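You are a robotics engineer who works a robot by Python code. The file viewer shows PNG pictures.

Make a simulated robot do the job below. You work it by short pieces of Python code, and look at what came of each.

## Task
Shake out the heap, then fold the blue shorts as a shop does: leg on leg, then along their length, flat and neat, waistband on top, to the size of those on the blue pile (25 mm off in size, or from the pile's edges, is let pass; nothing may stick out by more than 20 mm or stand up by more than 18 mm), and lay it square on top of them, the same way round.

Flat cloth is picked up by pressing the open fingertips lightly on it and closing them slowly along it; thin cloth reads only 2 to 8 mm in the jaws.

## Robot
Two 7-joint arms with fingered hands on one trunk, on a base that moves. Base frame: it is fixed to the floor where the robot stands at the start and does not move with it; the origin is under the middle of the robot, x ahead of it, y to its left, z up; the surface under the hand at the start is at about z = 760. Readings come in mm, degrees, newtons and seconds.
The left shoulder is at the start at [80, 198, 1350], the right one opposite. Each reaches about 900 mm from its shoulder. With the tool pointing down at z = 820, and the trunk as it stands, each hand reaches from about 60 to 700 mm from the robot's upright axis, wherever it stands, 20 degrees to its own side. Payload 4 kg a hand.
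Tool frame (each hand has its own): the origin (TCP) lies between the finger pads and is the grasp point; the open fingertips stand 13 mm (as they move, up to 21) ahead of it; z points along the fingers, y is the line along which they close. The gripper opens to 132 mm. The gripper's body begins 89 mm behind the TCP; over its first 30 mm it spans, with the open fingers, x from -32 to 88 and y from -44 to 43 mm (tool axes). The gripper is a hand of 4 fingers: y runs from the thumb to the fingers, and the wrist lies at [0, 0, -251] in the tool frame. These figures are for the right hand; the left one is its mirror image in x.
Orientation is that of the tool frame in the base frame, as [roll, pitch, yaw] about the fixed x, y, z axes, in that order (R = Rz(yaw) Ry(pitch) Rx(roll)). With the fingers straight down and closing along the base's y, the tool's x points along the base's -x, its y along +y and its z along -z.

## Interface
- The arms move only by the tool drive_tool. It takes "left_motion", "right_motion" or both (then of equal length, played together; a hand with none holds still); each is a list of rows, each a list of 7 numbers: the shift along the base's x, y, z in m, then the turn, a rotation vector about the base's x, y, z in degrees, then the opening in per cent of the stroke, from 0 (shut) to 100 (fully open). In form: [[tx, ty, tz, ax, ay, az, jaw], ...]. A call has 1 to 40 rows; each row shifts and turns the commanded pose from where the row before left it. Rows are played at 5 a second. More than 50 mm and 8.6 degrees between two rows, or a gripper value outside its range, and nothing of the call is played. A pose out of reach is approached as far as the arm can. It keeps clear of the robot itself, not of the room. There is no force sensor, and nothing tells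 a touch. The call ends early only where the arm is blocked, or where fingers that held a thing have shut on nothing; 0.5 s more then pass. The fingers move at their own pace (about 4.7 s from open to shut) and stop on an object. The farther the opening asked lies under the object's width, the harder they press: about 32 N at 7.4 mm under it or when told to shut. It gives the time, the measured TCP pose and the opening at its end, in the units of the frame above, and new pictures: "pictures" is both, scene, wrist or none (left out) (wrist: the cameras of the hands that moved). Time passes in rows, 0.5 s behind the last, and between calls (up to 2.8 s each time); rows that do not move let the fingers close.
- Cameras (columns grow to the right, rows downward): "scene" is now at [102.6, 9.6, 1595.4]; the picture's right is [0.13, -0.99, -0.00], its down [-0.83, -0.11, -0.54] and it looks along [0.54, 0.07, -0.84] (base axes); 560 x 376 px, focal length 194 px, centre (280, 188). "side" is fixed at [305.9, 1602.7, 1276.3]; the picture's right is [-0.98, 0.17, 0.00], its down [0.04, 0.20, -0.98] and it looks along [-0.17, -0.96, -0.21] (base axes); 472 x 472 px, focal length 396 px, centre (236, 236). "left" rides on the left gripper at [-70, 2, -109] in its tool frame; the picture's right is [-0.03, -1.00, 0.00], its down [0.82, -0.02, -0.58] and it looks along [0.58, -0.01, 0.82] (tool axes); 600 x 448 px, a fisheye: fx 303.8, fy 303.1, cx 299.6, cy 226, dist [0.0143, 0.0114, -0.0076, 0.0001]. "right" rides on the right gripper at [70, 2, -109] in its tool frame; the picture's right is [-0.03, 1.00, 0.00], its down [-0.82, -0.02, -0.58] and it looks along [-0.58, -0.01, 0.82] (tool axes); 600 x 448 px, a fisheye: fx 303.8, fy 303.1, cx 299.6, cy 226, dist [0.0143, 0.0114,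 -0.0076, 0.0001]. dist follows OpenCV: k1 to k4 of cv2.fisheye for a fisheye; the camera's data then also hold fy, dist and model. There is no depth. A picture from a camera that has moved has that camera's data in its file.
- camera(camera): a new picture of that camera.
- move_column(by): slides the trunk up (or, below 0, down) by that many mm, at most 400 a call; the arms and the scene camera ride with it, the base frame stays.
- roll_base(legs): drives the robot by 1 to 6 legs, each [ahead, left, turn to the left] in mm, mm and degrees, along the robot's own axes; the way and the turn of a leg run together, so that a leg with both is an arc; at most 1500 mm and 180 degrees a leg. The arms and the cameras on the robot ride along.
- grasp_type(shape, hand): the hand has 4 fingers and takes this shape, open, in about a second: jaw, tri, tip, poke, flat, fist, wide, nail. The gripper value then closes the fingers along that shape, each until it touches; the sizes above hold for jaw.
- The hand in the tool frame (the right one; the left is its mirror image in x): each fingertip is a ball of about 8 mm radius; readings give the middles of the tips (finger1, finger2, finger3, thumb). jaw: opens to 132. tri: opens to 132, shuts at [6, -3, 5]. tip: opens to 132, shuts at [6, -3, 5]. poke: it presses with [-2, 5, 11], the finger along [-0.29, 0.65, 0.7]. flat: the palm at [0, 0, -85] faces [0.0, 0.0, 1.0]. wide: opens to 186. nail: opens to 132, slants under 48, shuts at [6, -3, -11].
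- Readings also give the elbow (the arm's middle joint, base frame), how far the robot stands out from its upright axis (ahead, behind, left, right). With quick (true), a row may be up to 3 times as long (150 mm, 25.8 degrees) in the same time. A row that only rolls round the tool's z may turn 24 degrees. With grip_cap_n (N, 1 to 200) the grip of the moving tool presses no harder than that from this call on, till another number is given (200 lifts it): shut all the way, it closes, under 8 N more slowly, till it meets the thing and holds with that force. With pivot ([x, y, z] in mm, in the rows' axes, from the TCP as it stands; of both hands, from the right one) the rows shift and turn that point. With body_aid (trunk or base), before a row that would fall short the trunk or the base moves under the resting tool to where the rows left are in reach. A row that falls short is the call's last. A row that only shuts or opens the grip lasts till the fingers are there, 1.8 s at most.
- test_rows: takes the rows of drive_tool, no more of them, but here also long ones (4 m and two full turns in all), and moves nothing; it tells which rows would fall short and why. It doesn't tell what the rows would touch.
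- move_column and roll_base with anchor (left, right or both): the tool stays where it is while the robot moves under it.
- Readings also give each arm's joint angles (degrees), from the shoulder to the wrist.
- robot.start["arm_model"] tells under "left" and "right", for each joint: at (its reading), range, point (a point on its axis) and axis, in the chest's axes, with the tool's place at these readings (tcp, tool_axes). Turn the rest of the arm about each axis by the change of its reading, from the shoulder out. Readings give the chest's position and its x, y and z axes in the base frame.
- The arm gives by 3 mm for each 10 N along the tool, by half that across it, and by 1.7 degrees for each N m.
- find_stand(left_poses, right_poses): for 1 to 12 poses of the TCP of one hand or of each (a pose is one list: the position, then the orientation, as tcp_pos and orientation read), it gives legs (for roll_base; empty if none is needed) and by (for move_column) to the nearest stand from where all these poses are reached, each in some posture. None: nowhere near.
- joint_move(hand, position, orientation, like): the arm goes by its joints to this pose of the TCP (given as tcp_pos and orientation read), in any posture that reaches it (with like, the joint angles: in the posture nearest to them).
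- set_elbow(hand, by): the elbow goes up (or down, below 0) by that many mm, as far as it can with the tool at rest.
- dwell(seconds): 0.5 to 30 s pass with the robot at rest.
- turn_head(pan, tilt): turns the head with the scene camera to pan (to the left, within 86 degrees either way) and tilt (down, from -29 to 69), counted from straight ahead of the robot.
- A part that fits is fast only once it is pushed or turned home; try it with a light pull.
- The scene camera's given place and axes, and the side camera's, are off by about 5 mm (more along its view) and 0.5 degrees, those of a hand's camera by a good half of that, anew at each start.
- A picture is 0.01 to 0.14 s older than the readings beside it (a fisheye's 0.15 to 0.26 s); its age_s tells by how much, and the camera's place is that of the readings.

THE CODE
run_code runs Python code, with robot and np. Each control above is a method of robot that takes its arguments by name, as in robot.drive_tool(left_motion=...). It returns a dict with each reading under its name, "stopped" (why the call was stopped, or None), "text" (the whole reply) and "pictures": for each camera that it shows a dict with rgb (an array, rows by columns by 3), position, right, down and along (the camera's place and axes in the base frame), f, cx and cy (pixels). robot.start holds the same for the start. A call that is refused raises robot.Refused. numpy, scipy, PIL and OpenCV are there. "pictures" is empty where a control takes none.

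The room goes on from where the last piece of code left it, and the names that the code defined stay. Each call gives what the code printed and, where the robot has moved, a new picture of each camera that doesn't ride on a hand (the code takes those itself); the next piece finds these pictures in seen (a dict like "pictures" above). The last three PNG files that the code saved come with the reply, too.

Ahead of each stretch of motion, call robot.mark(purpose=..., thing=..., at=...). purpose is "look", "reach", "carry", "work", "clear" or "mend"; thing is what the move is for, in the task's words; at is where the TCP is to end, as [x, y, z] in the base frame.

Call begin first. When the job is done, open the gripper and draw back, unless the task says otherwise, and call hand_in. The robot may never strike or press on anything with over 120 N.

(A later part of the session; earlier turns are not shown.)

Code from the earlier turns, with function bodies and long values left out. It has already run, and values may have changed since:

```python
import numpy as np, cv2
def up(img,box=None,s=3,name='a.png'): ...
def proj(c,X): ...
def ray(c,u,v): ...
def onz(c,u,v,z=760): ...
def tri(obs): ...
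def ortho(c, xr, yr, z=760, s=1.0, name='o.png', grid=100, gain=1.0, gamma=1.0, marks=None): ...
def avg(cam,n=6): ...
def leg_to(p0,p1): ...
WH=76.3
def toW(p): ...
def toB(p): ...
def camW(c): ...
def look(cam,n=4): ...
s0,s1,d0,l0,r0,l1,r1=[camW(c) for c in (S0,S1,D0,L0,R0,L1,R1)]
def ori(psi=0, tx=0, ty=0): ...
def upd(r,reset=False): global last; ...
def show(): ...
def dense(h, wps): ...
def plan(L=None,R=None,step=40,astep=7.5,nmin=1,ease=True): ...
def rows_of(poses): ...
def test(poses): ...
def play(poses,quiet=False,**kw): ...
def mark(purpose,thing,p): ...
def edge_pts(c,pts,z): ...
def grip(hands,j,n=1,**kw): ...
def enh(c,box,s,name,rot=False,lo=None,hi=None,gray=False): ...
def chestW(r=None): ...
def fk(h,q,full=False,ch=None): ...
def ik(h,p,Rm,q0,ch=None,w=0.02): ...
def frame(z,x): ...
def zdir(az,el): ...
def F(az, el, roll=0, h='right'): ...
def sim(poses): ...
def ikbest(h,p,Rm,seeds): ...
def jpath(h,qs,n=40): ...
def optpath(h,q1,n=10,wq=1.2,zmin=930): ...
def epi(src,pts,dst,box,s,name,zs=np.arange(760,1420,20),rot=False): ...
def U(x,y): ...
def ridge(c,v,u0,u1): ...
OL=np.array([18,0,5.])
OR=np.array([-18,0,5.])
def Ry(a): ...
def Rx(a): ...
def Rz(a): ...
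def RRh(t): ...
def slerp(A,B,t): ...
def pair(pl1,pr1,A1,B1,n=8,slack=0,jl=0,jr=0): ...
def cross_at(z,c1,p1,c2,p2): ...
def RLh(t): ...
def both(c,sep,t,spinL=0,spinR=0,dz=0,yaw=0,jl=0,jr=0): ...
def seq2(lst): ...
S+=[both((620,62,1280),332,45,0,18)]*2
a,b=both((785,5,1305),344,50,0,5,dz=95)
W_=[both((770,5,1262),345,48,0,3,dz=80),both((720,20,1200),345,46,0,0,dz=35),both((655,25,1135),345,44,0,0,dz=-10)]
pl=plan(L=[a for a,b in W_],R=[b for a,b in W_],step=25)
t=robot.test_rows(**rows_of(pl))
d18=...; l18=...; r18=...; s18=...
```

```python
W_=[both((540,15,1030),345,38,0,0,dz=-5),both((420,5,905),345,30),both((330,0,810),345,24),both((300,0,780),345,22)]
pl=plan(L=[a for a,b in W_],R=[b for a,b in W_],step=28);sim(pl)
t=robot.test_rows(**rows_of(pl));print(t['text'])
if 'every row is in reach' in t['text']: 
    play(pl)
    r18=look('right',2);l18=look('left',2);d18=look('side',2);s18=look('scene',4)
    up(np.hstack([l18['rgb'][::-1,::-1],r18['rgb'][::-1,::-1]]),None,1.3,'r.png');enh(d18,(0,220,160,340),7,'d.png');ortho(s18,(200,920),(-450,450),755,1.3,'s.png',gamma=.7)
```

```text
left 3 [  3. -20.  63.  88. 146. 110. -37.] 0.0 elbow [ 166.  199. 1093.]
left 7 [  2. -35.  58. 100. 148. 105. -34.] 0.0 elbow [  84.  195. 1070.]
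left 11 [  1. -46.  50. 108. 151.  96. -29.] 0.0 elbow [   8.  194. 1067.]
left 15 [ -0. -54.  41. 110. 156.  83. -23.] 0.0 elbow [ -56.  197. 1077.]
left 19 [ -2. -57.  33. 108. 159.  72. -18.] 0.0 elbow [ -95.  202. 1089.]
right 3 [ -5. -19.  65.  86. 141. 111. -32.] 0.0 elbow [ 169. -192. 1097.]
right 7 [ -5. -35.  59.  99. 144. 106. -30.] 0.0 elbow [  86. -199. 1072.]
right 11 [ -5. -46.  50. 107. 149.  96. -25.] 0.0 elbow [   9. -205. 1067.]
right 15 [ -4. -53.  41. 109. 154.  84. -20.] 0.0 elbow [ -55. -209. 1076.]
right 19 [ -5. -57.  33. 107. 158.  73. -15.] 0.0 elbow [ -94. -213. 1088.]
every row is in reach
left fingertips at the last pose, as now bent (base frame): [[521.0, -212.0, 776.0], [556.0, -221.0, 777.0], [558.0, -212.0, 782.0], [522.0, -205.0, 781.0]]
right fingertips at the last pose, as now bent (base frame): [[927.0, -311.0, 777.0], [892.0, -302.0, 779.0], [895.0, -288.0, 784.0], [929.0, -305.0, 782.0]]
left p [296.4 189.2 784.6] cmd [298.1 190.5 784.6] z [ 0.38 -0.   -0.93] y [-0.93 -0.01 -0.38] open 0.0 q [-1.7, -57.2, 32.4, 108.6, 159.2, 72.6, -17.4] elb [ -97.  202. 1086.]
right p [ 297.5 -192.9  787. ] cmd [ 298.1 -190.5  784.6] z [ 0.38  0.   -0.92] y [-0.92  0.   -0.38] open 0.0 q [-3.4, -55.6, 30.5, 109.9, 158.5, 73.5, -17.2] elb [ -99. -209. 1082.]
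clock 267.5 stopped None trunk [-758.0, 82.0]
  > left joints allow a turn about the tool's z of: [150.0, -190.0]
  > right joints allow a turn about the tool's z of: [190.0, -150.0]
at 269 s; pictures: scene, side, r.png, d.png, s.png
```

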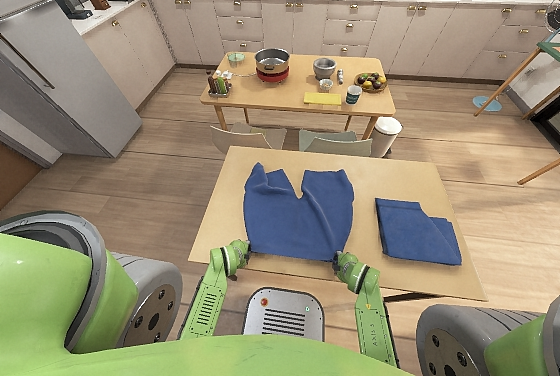

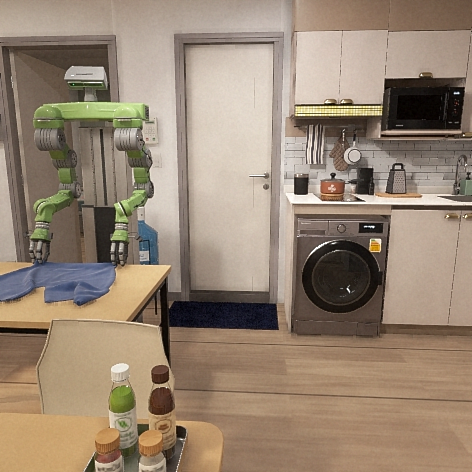

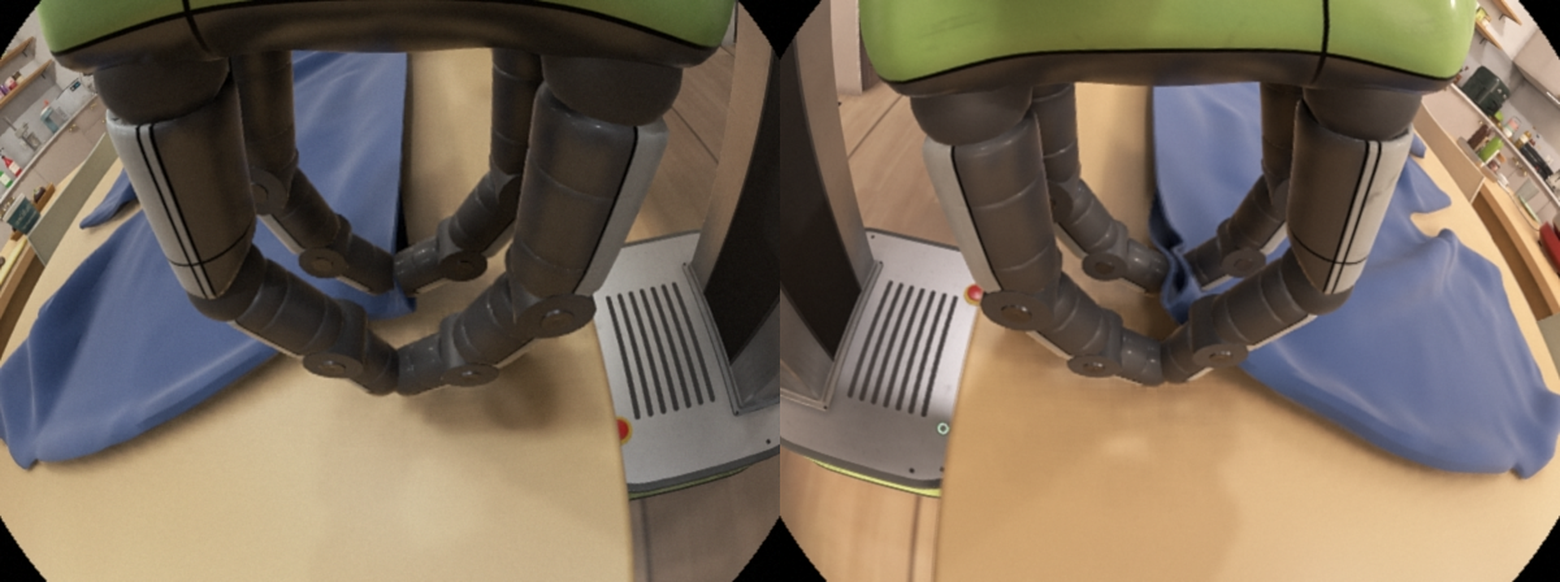

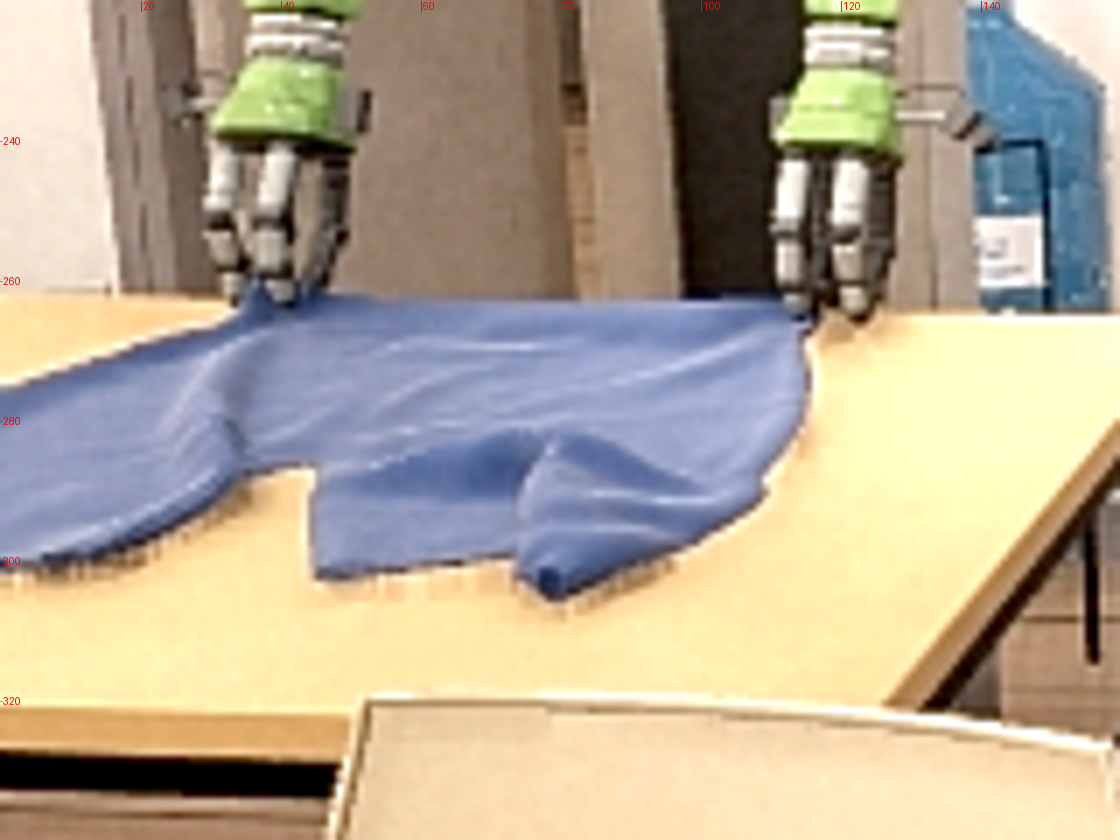

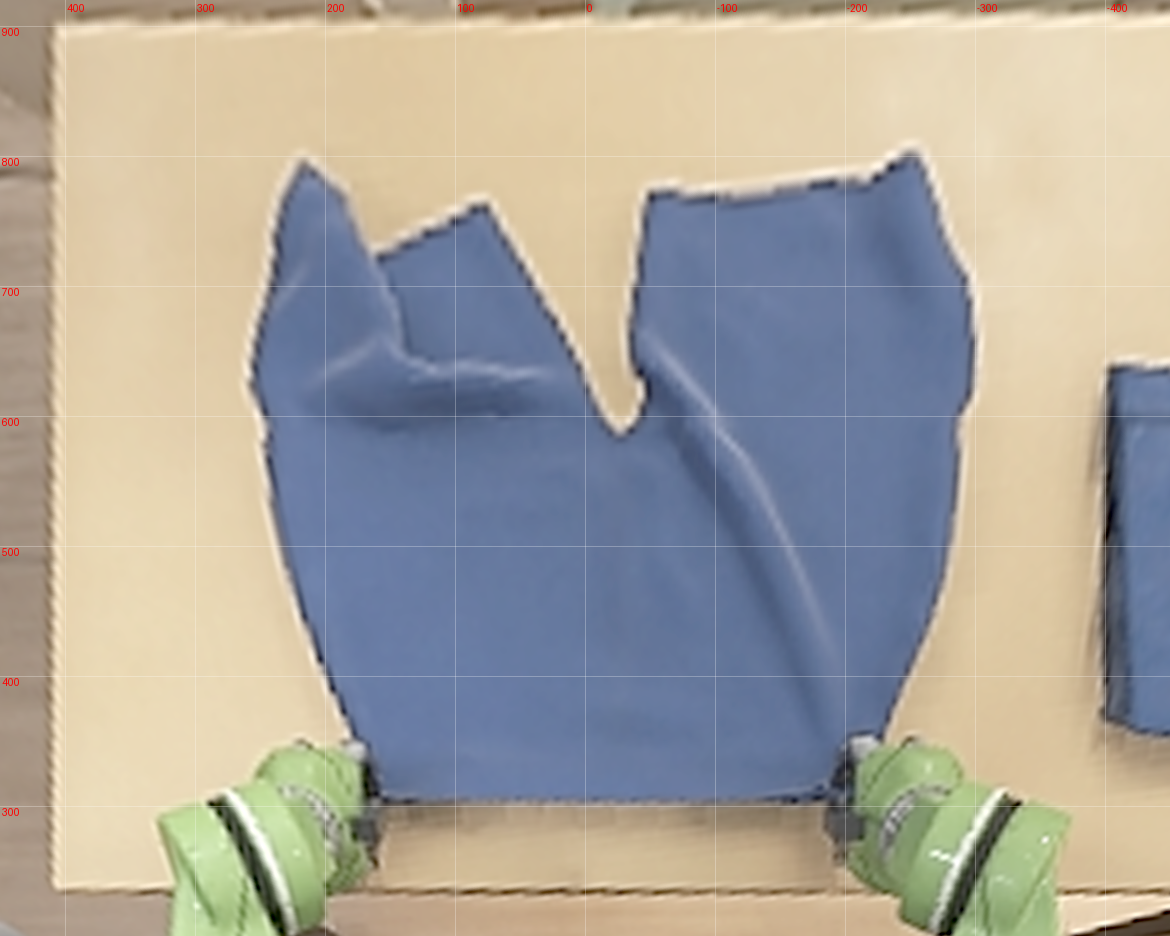

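```python
s18=look('scene',10)
ortho(s18,(280,700),(-760,-340),785,2.5,'p.png',grid=50,gamma=.7)
def chest_at(x,y,hd,dz=0): return (np.array([x,y,1350.+dz]),Rz(hd))
def chk(h,p,Rm,ch,seeds=None):
    best=None
    for s in seeds or [[0,-20,60,80,130,120,0],[-30,30,40,30,130,120,-80],[20,-40,50,100,130,100,80]]:
        q,e=ik(h,np.array(p,float),Rm,s,ch=ch)
        if best is None or e<best[1]-.3: best=(q,e)
        if e<.5: break
    pts=fk(h,best[0],True,ch=ch)[2]
    print(h,p,best[0].round(),'err',round(best[1],1),'elbow',pts[3].round(),'wrist-shoulder',round(np.linalg.norm(pts[5]-pts[1])))
ch=chest_at(160,-20,40,-80)
chk('left',(300,190,775),RLh(5),ch,[last['left_joint angles']])
for psi in (0,180):
    chk('right',(785,-245,765),ori(psi),ch);chk('right',(785,-325,765),ori(psi),ch);chk('right',(785,225,765),ori(psi),ch)
ch=chest_at(70,-280,40,-80)
for psi in (-30,-60,-90): chk('left',(300,-190,790),ori(psi),ch,[[-50,-30,50,100,130,100,-120]])
chk('right',(770,-310,780),ori(0),ch)
```

```text
left (300, 190, 775) [-38. -61.  57. 102. 143. 114. -40.] err 0.0 elbow [ -29.  177. 1019.] wrist-shoulder 307
right (785, -245, 765) [ 56.   3.  40.  57. 137. 123.  31.] err 0.0 elbow [ 490. -161. 1003.] wrist-shoulder 521
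right (785, -325, 765) [ 65.  10.  36.  51. 139. 120.  24.] err 0.0 elbow [ 507. -195. 1015.] wrist-shoulder 546
right (785, 225, 765) [  2.  36.  15.  37. 146. 108.  94.] err 0.0 elbow [ 546.   36. 1058.] wrist-shoulder 613
right (785, -245, 765) [  56.   -3.   57.   40.  142.  115. -144.] err 0.0 elbow [ 490. -161. 1032.] wrist-shoulder 521
right (785, -325, 765) [  65.    6.   51.   36.  143.  113. -152.] err 0.0 elbow [ 508. -195. 1041.] wrist-shoulder 546
right (785, 225, 765) [  2.  34.  23.  30. 147. 105. -85.] err 0.0 elbow [ 548.   38. 1070.] wrist-shoulder 613
left (300, -190, 790) [ -61.  -34.   61.   79.  131.  133. -148.] err 0.0 elbow [ 16. -82. 997.] wrist-shoulder 391
left (300, -190, 790) [ -61.  -44.   80.   63.  138.  121. -171.] err 0.0 elbow [  13.  -81. 1034.] wrist-shoulder 391
left (300, -190, 790) [ -72.  -58.   94.   52.  143.   99. -171.] err 66.7 elbow [ -10.  -69. 1067.] wrist-shoulder 383
right (770, -310, 780) [ 32.  21.  29.  47. 139. 119.  57.] err 0.0 elbow [ 466. -352. 1031.] wrist-shoulder 570
at 271 s; pictures: p.png
```

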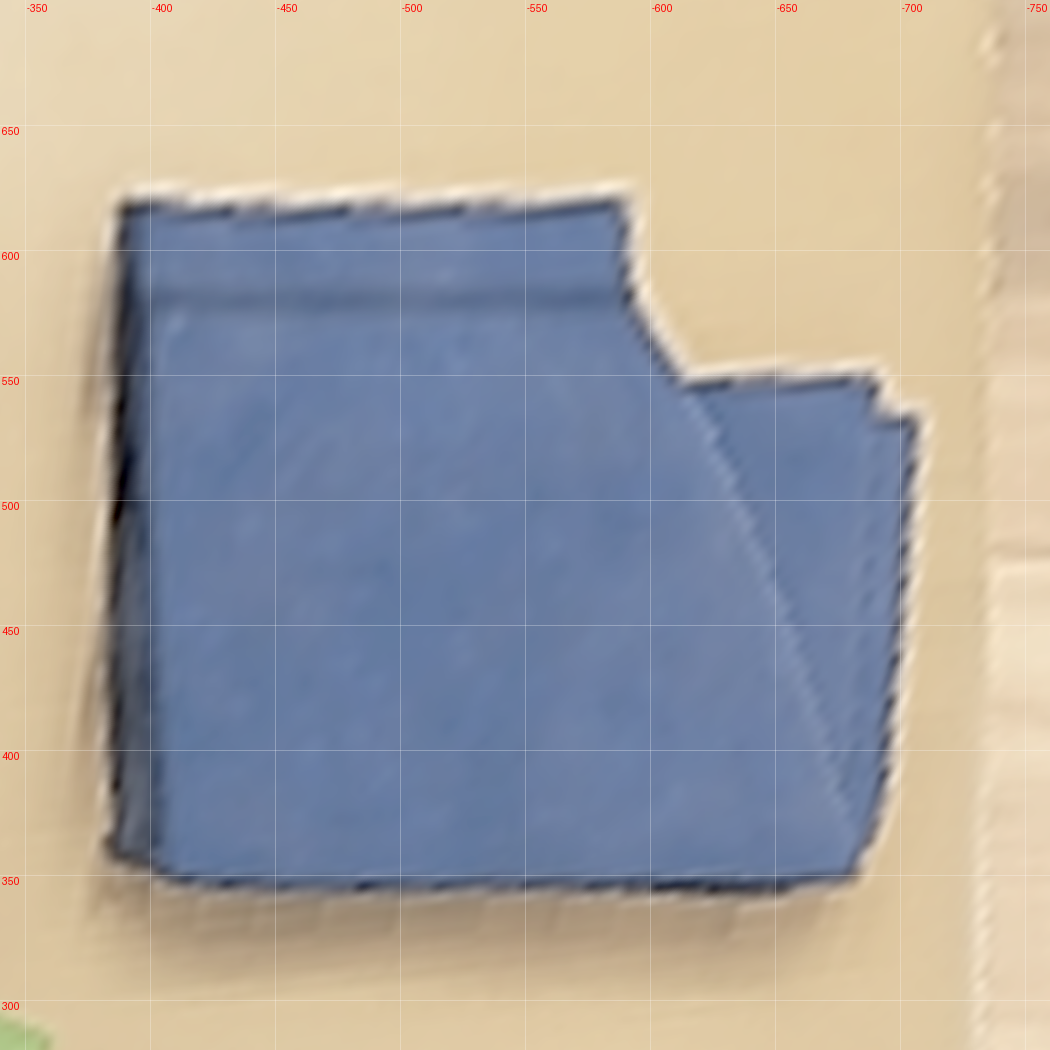

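```python
a,b=both((294,0,771),345,20)
mark('clear','right waistband corner of the shorts',(380,-330,900))
play(plan(L=[a],R=[b],step=10,nmin=2),quiet=True)
grip(['right'],28,1,quiet=True)
A=RLh(4);aL=(np.array([294,172.5,772])-A@OL,A,0)
pb=b[0]
pl=plan(L=[(None,None,0),(a[0]*.5+aL[0]*.5,RLh(12),0),aL],R=[(pb+[-4,-12,35],None,30),((320,-270,870),ori(65,0,-12),40),((390,-380,910),ori(20,0,0),50)],step=30)
t=robot.test_rows(**rows_of(pl));print(t['text'])
if 'every row is in reach' in t['text']: play(pl)
s19=look('scene',4);ortho(s19,(200,920),(-450,450),755,1.3,'s.png',gamma=.7)
r19=look('right',3);up(r19['rgb'][::-1,::-1],None,2,'r.png')
```

```text
right hand would fall short: row 3, 4, 5, 6, 7, 8, 9, 10, 11, 12 (row 3: the arm would meet the robot's body; short by 17.0 mm and 5.0 degrees; another posture of the arm reaches the last pose; with body_aid the robot looks for a place from which the rows are in reach)
left fingertips at the last pose, as now bent (base frame): [[519.0, -219.0, 769.0], [554.0, -228.0, 772.0], [556.0, -218.0, 772.0], [521.0, -211.0, 772.0]]
right fingertips at the last pose, as now bent (base frame): [[1093.0, -280.0, 907.0], [1089.0, -244.0, 907.0], [1141.0, -239.0, 907.0], [1144.0, -275.0, 907.0]]
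at 275 s; pictures: scene, side, s.png, r.png
```

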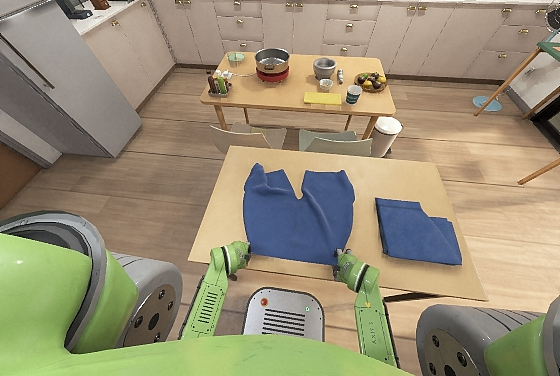

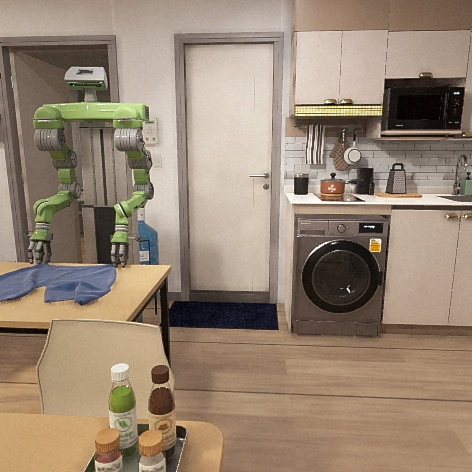

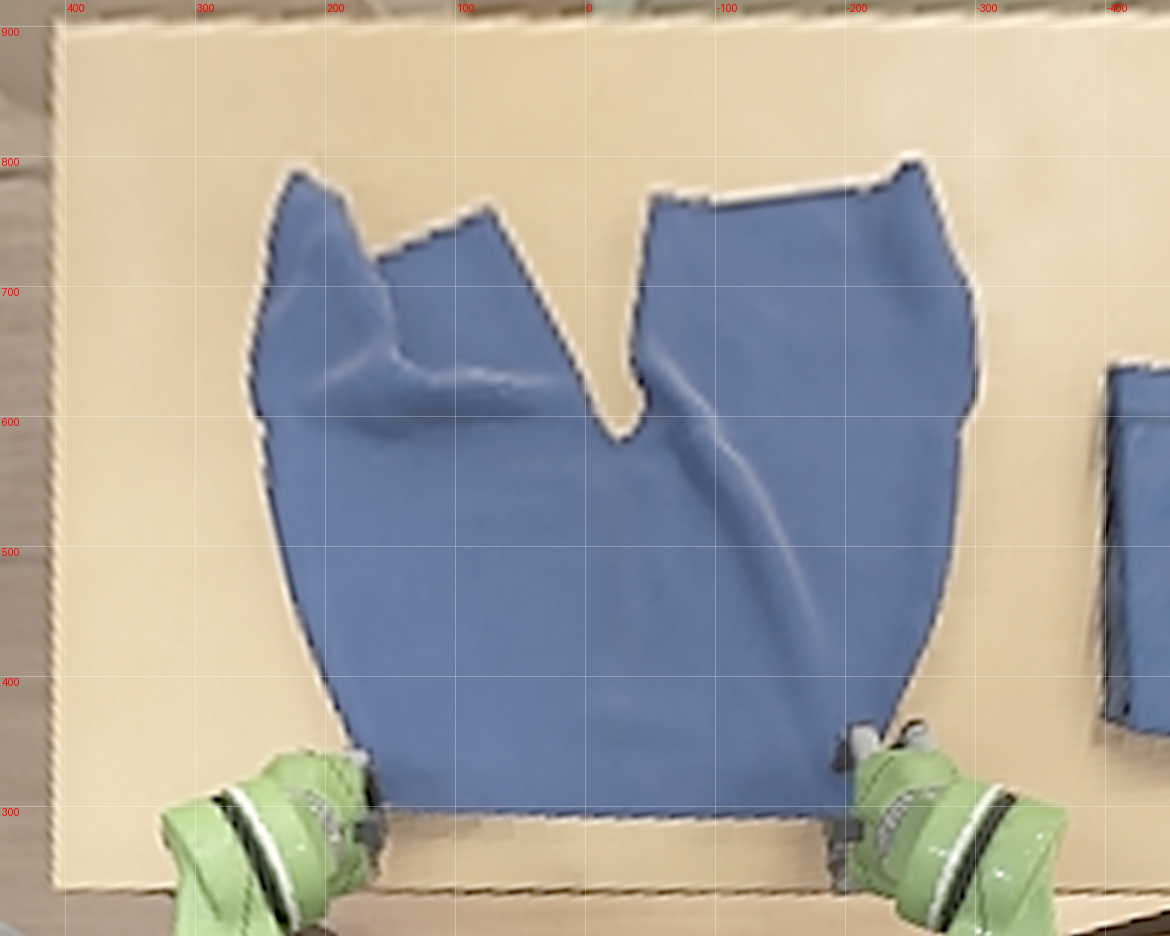

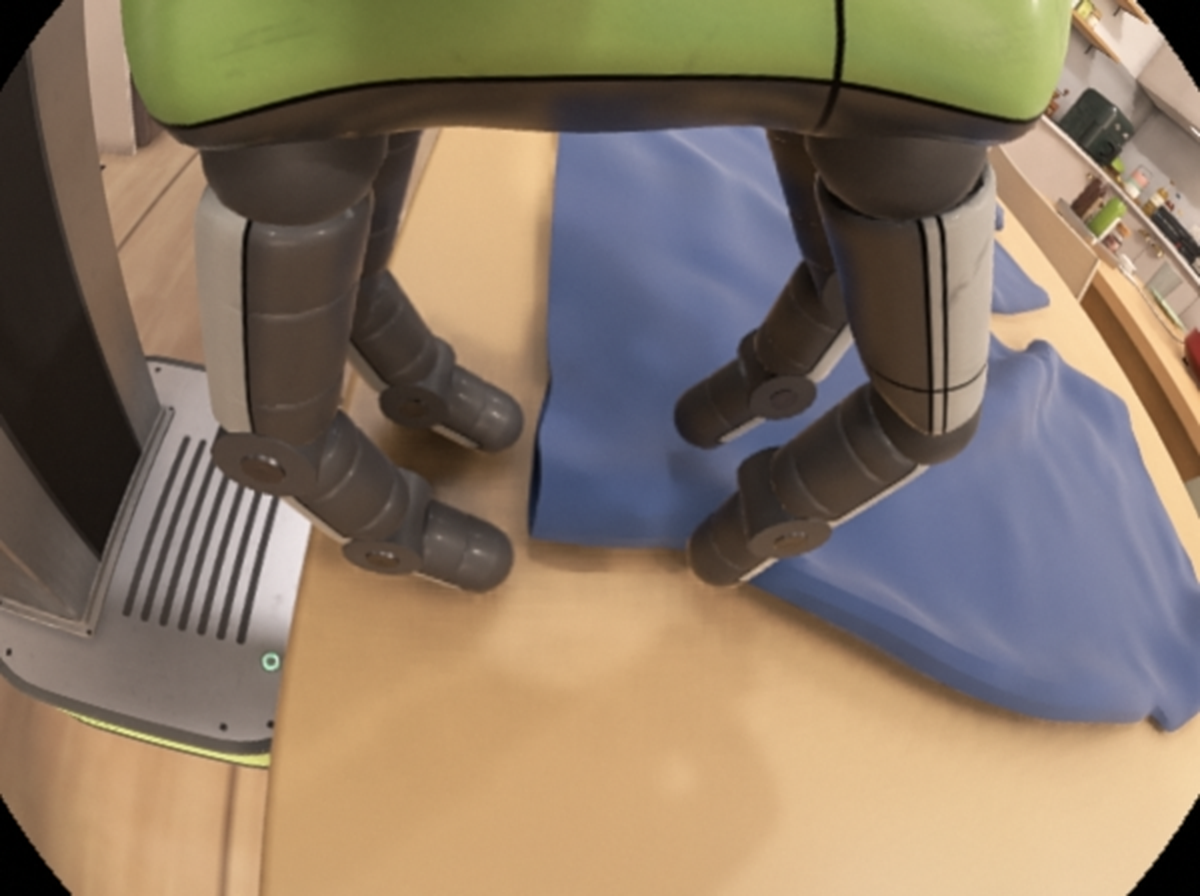

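```python
pl=plan(L=[(None,None,0),(a[0]*.5+aL[0]*.5,RLh(12),0),aL],R=[(pb+[2,0,35],RRh(15),30),((380,-230,880),ori(65,0,-5),40),((450,-370,910),ori(20,0,0),50)],step=30)
t=robot.test_rows(**rows_of(pl));print(t['text'])
if 'every row is in reach' in t['text']: 
    play(pl)
    r19=look('right',3);up(r19['rgb'][::-1,::-1],None,2,'r.png')
    l19=look('left',3);up(l19['rgb'][::-1,::-1],None,2,'l.png')
```

```text
every row is in reach
left fingertips at the last pose, as now bent (base frame): [[519.0, -219.0, 770.0], [554.0, -227.0, 772.0], [556.0, -218.0, 772.0], [521.0, -211.0, 772.0]]
right fingertips at the last pose, as now bent (base frame): [[1097.0, -220.0, 906.0], [1092.0, -184.0, 906.0], [1145.0, -178.0, 907.0], [1148.0, -214.0, 907.0]]
left p [293.2 189.1 777.3] cmd [293.7 190.5 777. ] z [ 0.08 -0.01 -1.  ] y [-1.   -0.   -0.08] open 0.0 q [-0.6, -47.4, 38.4, 100.7, 147.0, 105.4, -32.1] elb [ -33.  198. 1056.]
right p [ 449.3 -373.3  911.7] cmd [ 450. -370.  910.] z [ 0.   -0.01 -1.  ] y [-0.34  0.94 -0.01] open 65.5 q [24.3, -10.7, 55.2, 67.9, 120.5, 146.8, -14.3] elb [ 179. -247. 1081.]
clock 280.6 stopped None trunk [-754.0, 86.0]
  > left joints allow a turn about the tool's z of: [140.0, -200.0]
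  > right joints allow a turn about the tool's z of: [200.0, -170.0]
at 282 s; pictures: scene, side, r.png, l.png
```

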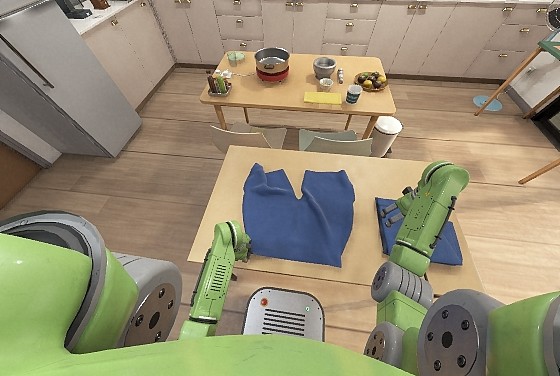

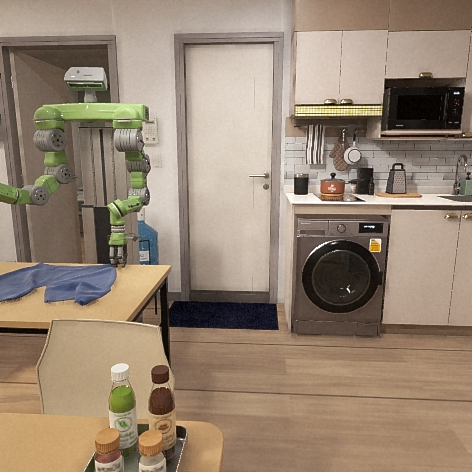

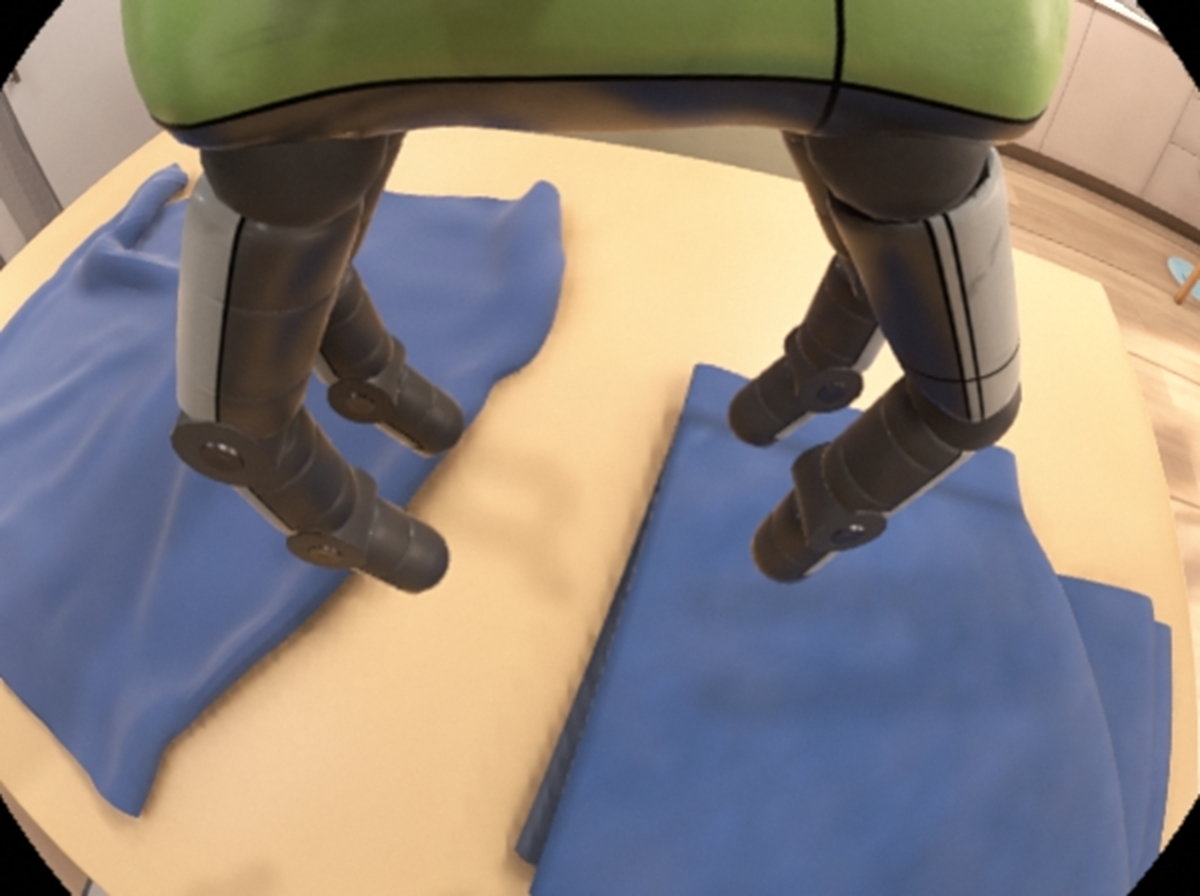

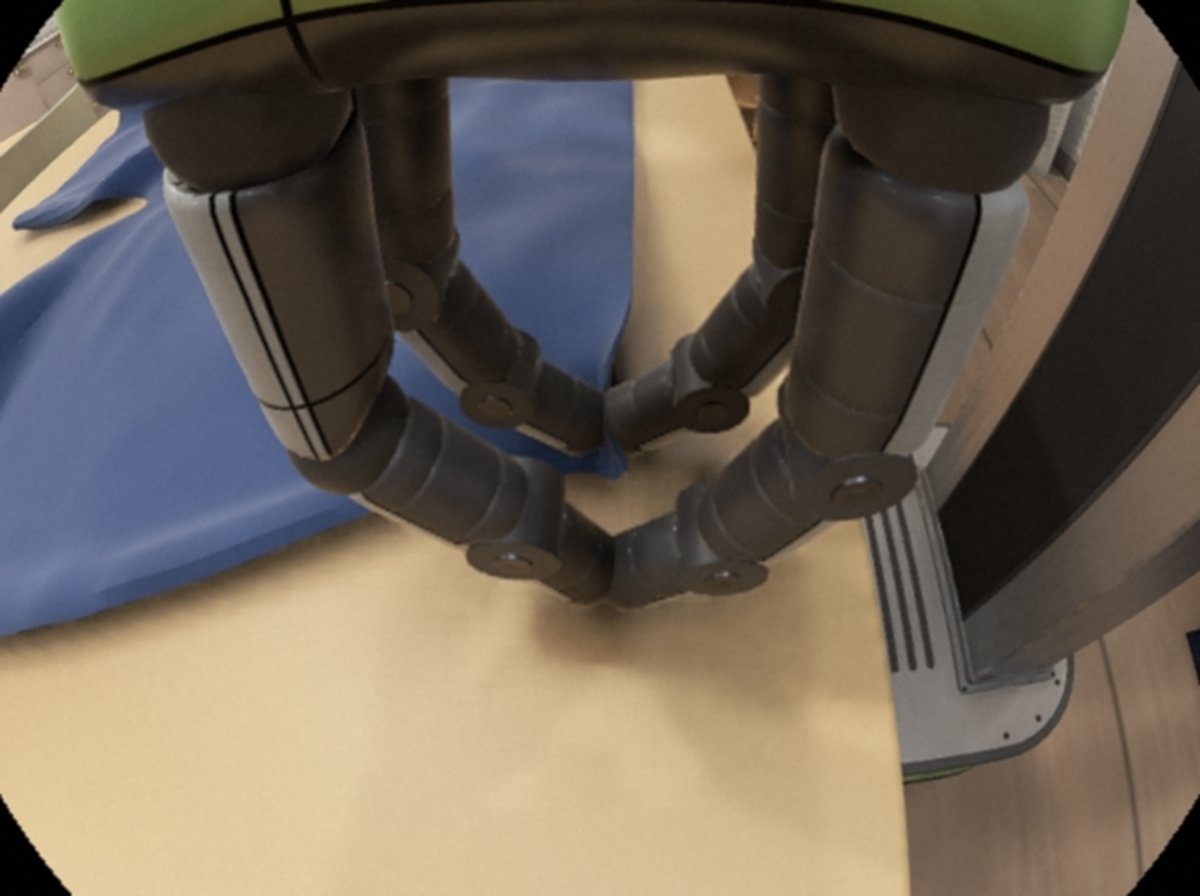

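```python
r19=look('right',6);l19=look('left',6)
enh(l19,(240,170,370,300),8,'l.png',rot=True)
enh(r1,(0,95,160,285),6,'r1.png')
print('waist right',tri([(r19,*U(1014,453)),(r1,74,266.5)]))
print('hem top',tri([(r19,*U(1152,598)),(r1,26,237.5)]))
print('waist left',tri([(r19,*U(697,365)),(s18,*proj(s18,[620,-390,785]))]))
ortho(r19,(280,700),(-760,-340),785,2.5,'p.png',grid=50,gamma=.8)
```

```text
waist right (array([ 608.35449912, -559.67308023,  784.38788321]), [np.float64(0.4173213610240369), np.float64(0.4173213610240167)])
hem top (array([ 534.83517392, -647.17056795,  791.0129876 ]), [np.float64(1.0249897158933965), np.float64(1.0249897158932346)])
waist left (array([ 601.59904324, -377.35998971,  799.89847503]), [np.float64(7.985962313382622), np.float64(7.985962313382799)])
at 285 s; pictures: l.png, r1.png, p.png
```

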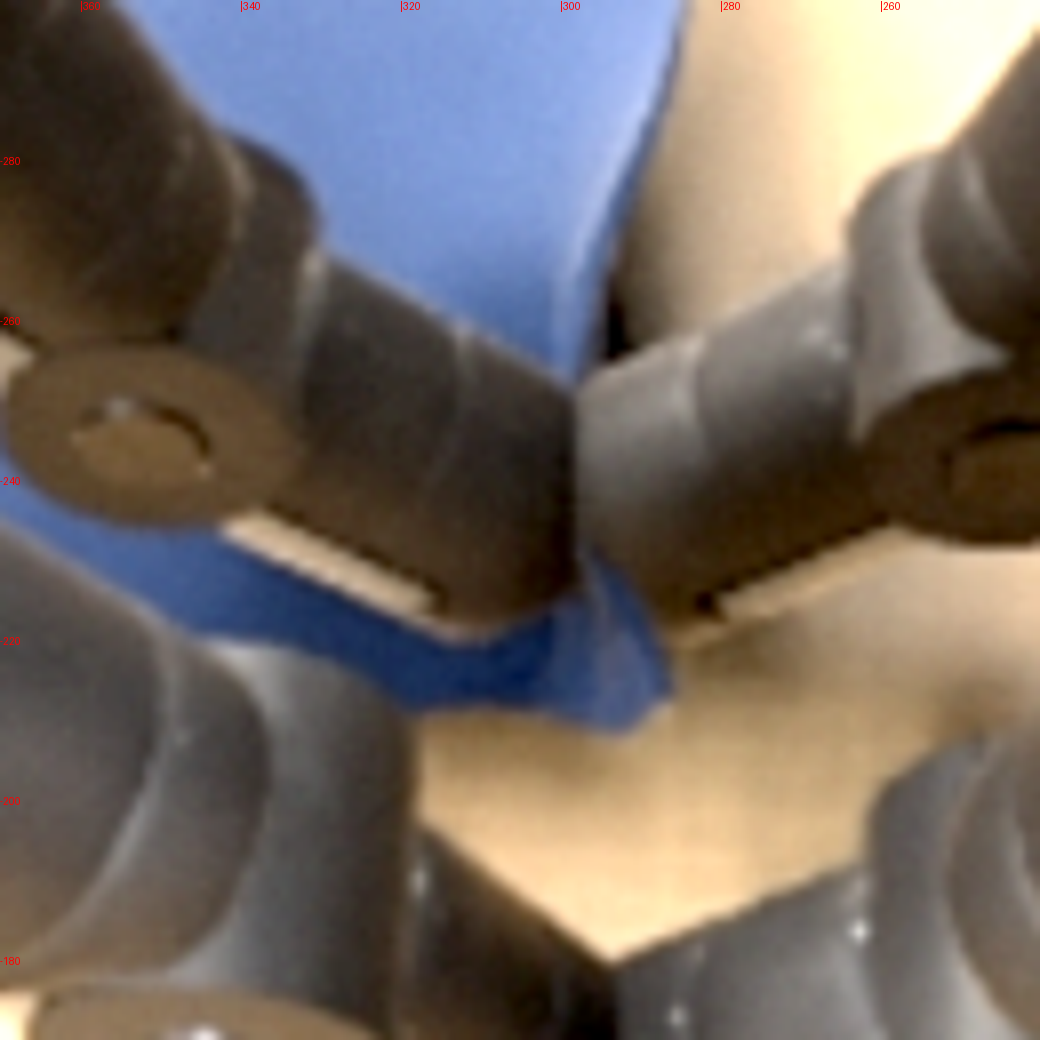

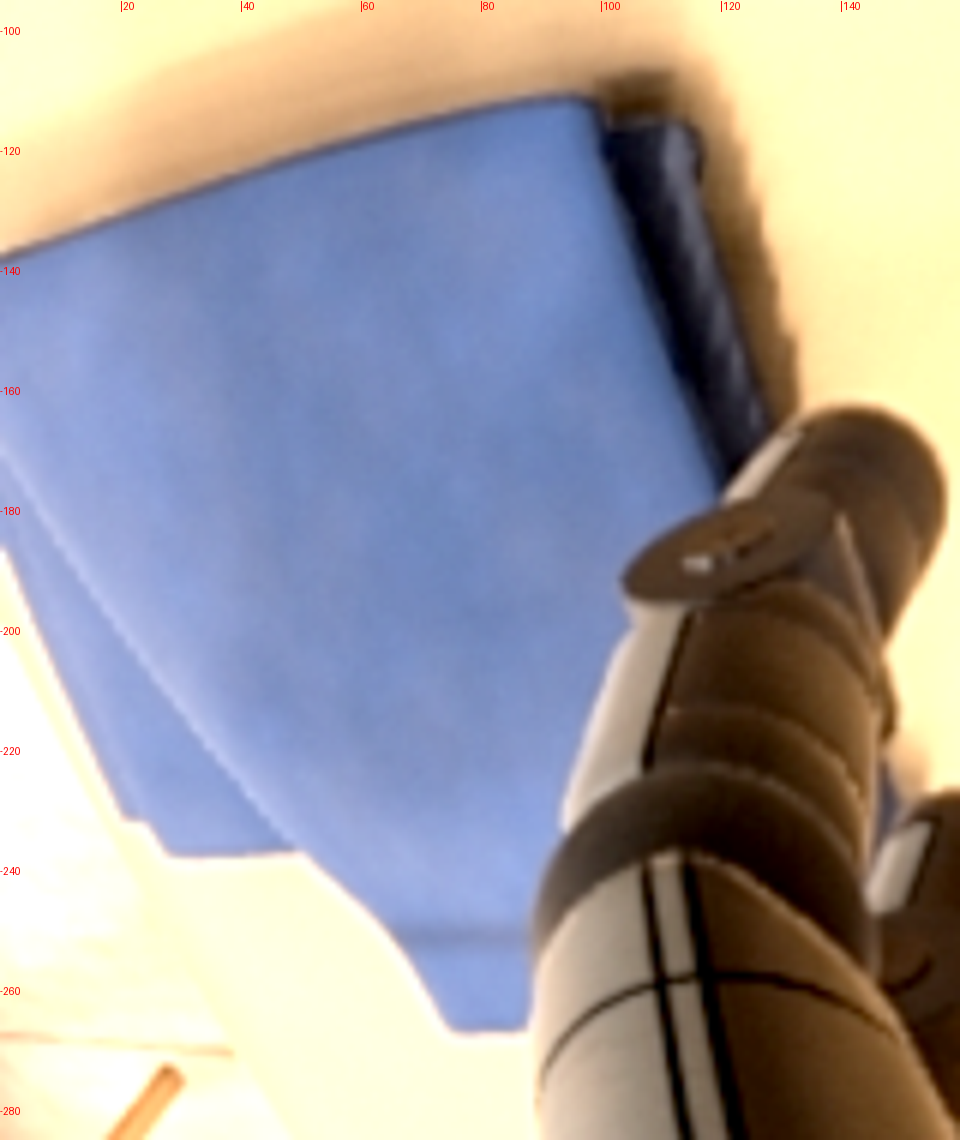

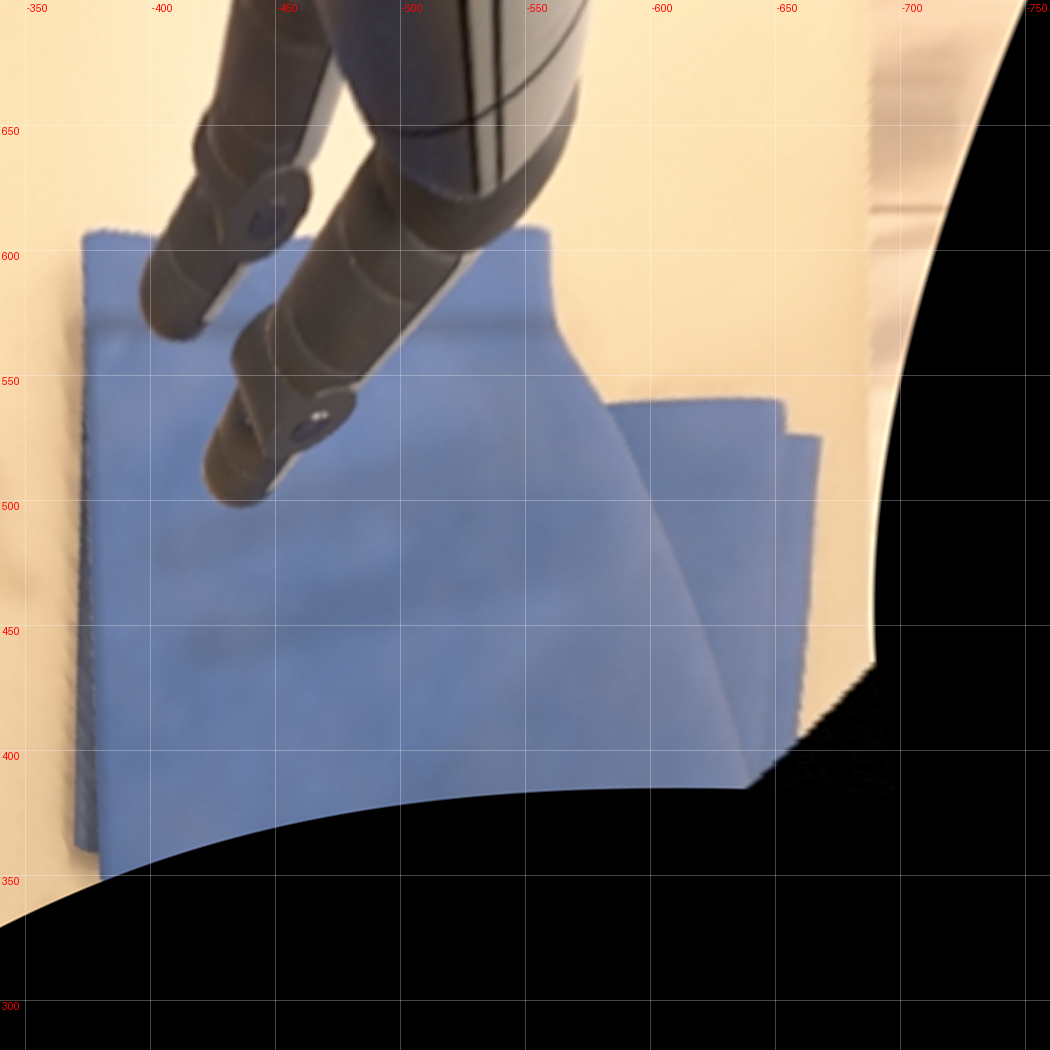

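```python
def baseW():
    b=last['robot x, y, heading']; return [*toW([b[0],b[1],0])[:2],b[2]-WH]
def base_to(x,y,hd,**kw):
    lg=leg_to(baseW(),[x,y,hd]); r=robot.roll_base(legs=[lg],**kw); upd(r,True); print('leg',np.round(lg,1),'->',np.round(baseW(),1)); show(); return r
print(baseW())
mark('reach','right hem corner of the shorts',(770,-240,765))
r=base_to(160,-20,40,anchor='left')
s20=look('scene',5);ortho(s20,(200,920),(-450,450),755,1.3,'s.png',gamma=.7)
r20=look('right',3);up(r20['rgb'][::-1,::-1],None,2,'r.png')
```

```text
[np.float64(0.1445225412129212), np.float64(-0.17062600939300612), -0.3999999999999915]
leg [146.7 -74.3  40.4] -> [161.7 -20.5  40.2]
left p [295.4 190.9 777.1] cmd [295.4 190.9 777.1] z [ 0.07 -0.   -1.  ] y [-1.   -0.01 -0.07] open 0.0 q [-37.0, -49.4, 37.9, 102.3, 147.3, 104.7, -35.6] elb [ -30.  175. 1060.]
right p [744.6 -12.1 911.6] cmd [744.6 -12.1 911.6] z [ 0. -0. -1.] y [-0.87  0.49 -0.01] open 65.5 q [24.3, -10.7, 55.1, 67.9, 120.6, 146.8, -14.3] elb [ 457.  -92. 1081.]
clock 291.2 stopped None trunk [-750.0, 90.0]
at 292 s; pictures: scene, side, s.png, r.png
```

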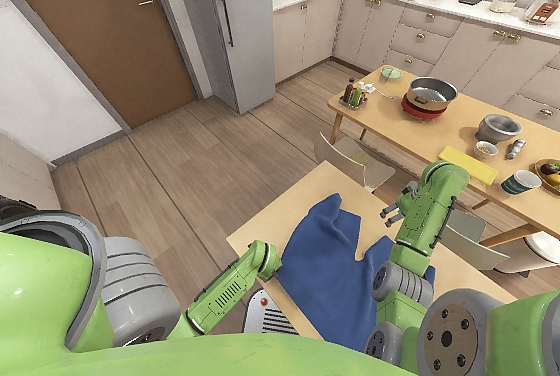

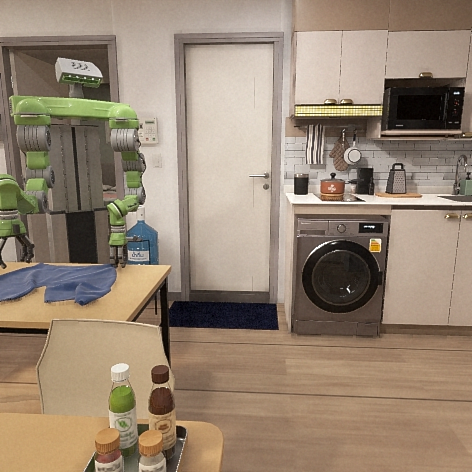

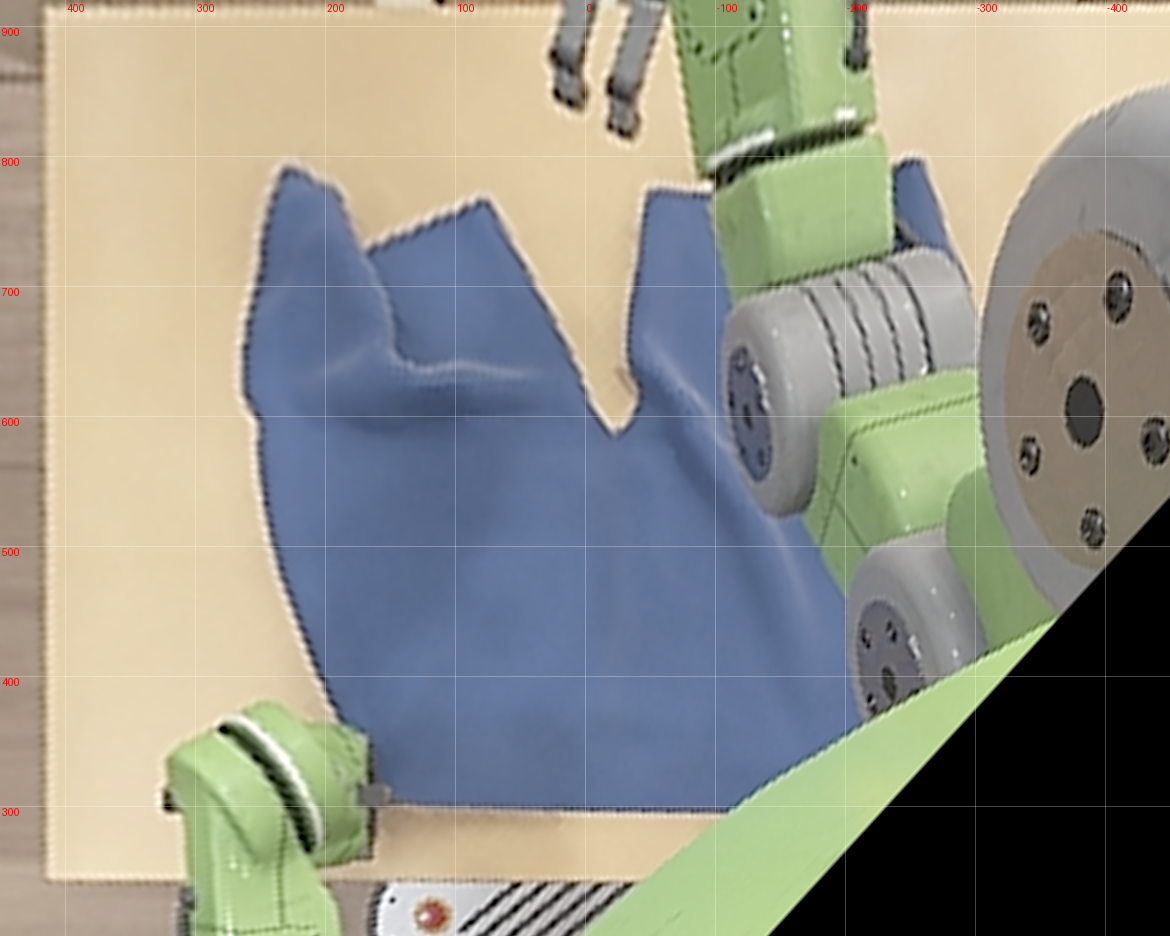

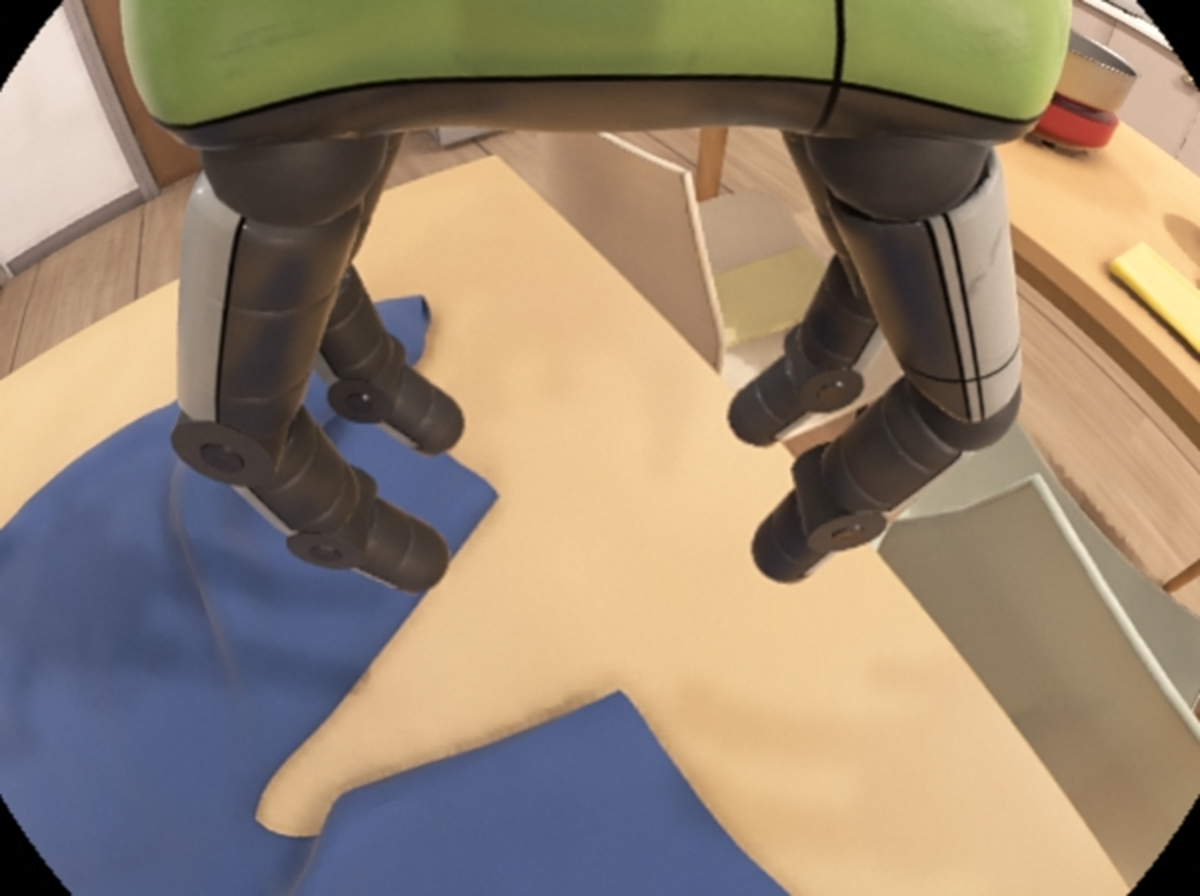

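```python
pl=plan(R=[((752,-235,850),ori(0),50)],step=35,astep=7)
t=robot.test_rows(**rows_of(pl));print(t['text'])
if 'every row is in reach' in t['text']: 
    play(pl)
    r21=look('right',4);up(r21['rgb'][::-1,::-1],None,2,'r.png')
    ortho(r21,(620,870),(-370,-120),760,4,'o.png',grid=20,gamma=.8)
    print(tri([(r19,*U(543,182)),(r21,300,226)]))
```

```text
every row is in reach
right fingertips at the last pose, as now bent (base frame): [[1015.0, 119.0, 846.0], [1023.0, 154.0, 846.0], [1103.0, 134.0, 846.0], [1095.0, 99.0, 846.0]]
left p [295.3 190.5 777.3] cmd [295.4 190.9 777.1] z [ 0.07  0.   -1.  ] y [-1.   -0.01 -0.07] open 0.0 q [-36.9, -49.5, 38.3, 100.9, 148.1, 103.1, -34.8] elb [ -29.  175. 1066.]
right p [ 751.1 -234.8  850.8] cmd [ 752. -235.  850.] z [ 0.  0. -1.] y [0. 1. 0.] open 65.5 q [55.7, -3.2, 36.2, 72.3, 131.1, 133.0, 25.3] elb [ 457. -152. 1058.]
clock 297.6 stopped None trunk [-758.0, 82.0]
  > right joints allow a turn about the tool's z of: [150.0, -210.0]
(array([ 797.01657997, -222.10838315,  772.26808064]), [np.float64(18.43082839963075), np.float64(18.430828399630872)])
at 298 s; pictures: scene, side, r.png, o.png
```

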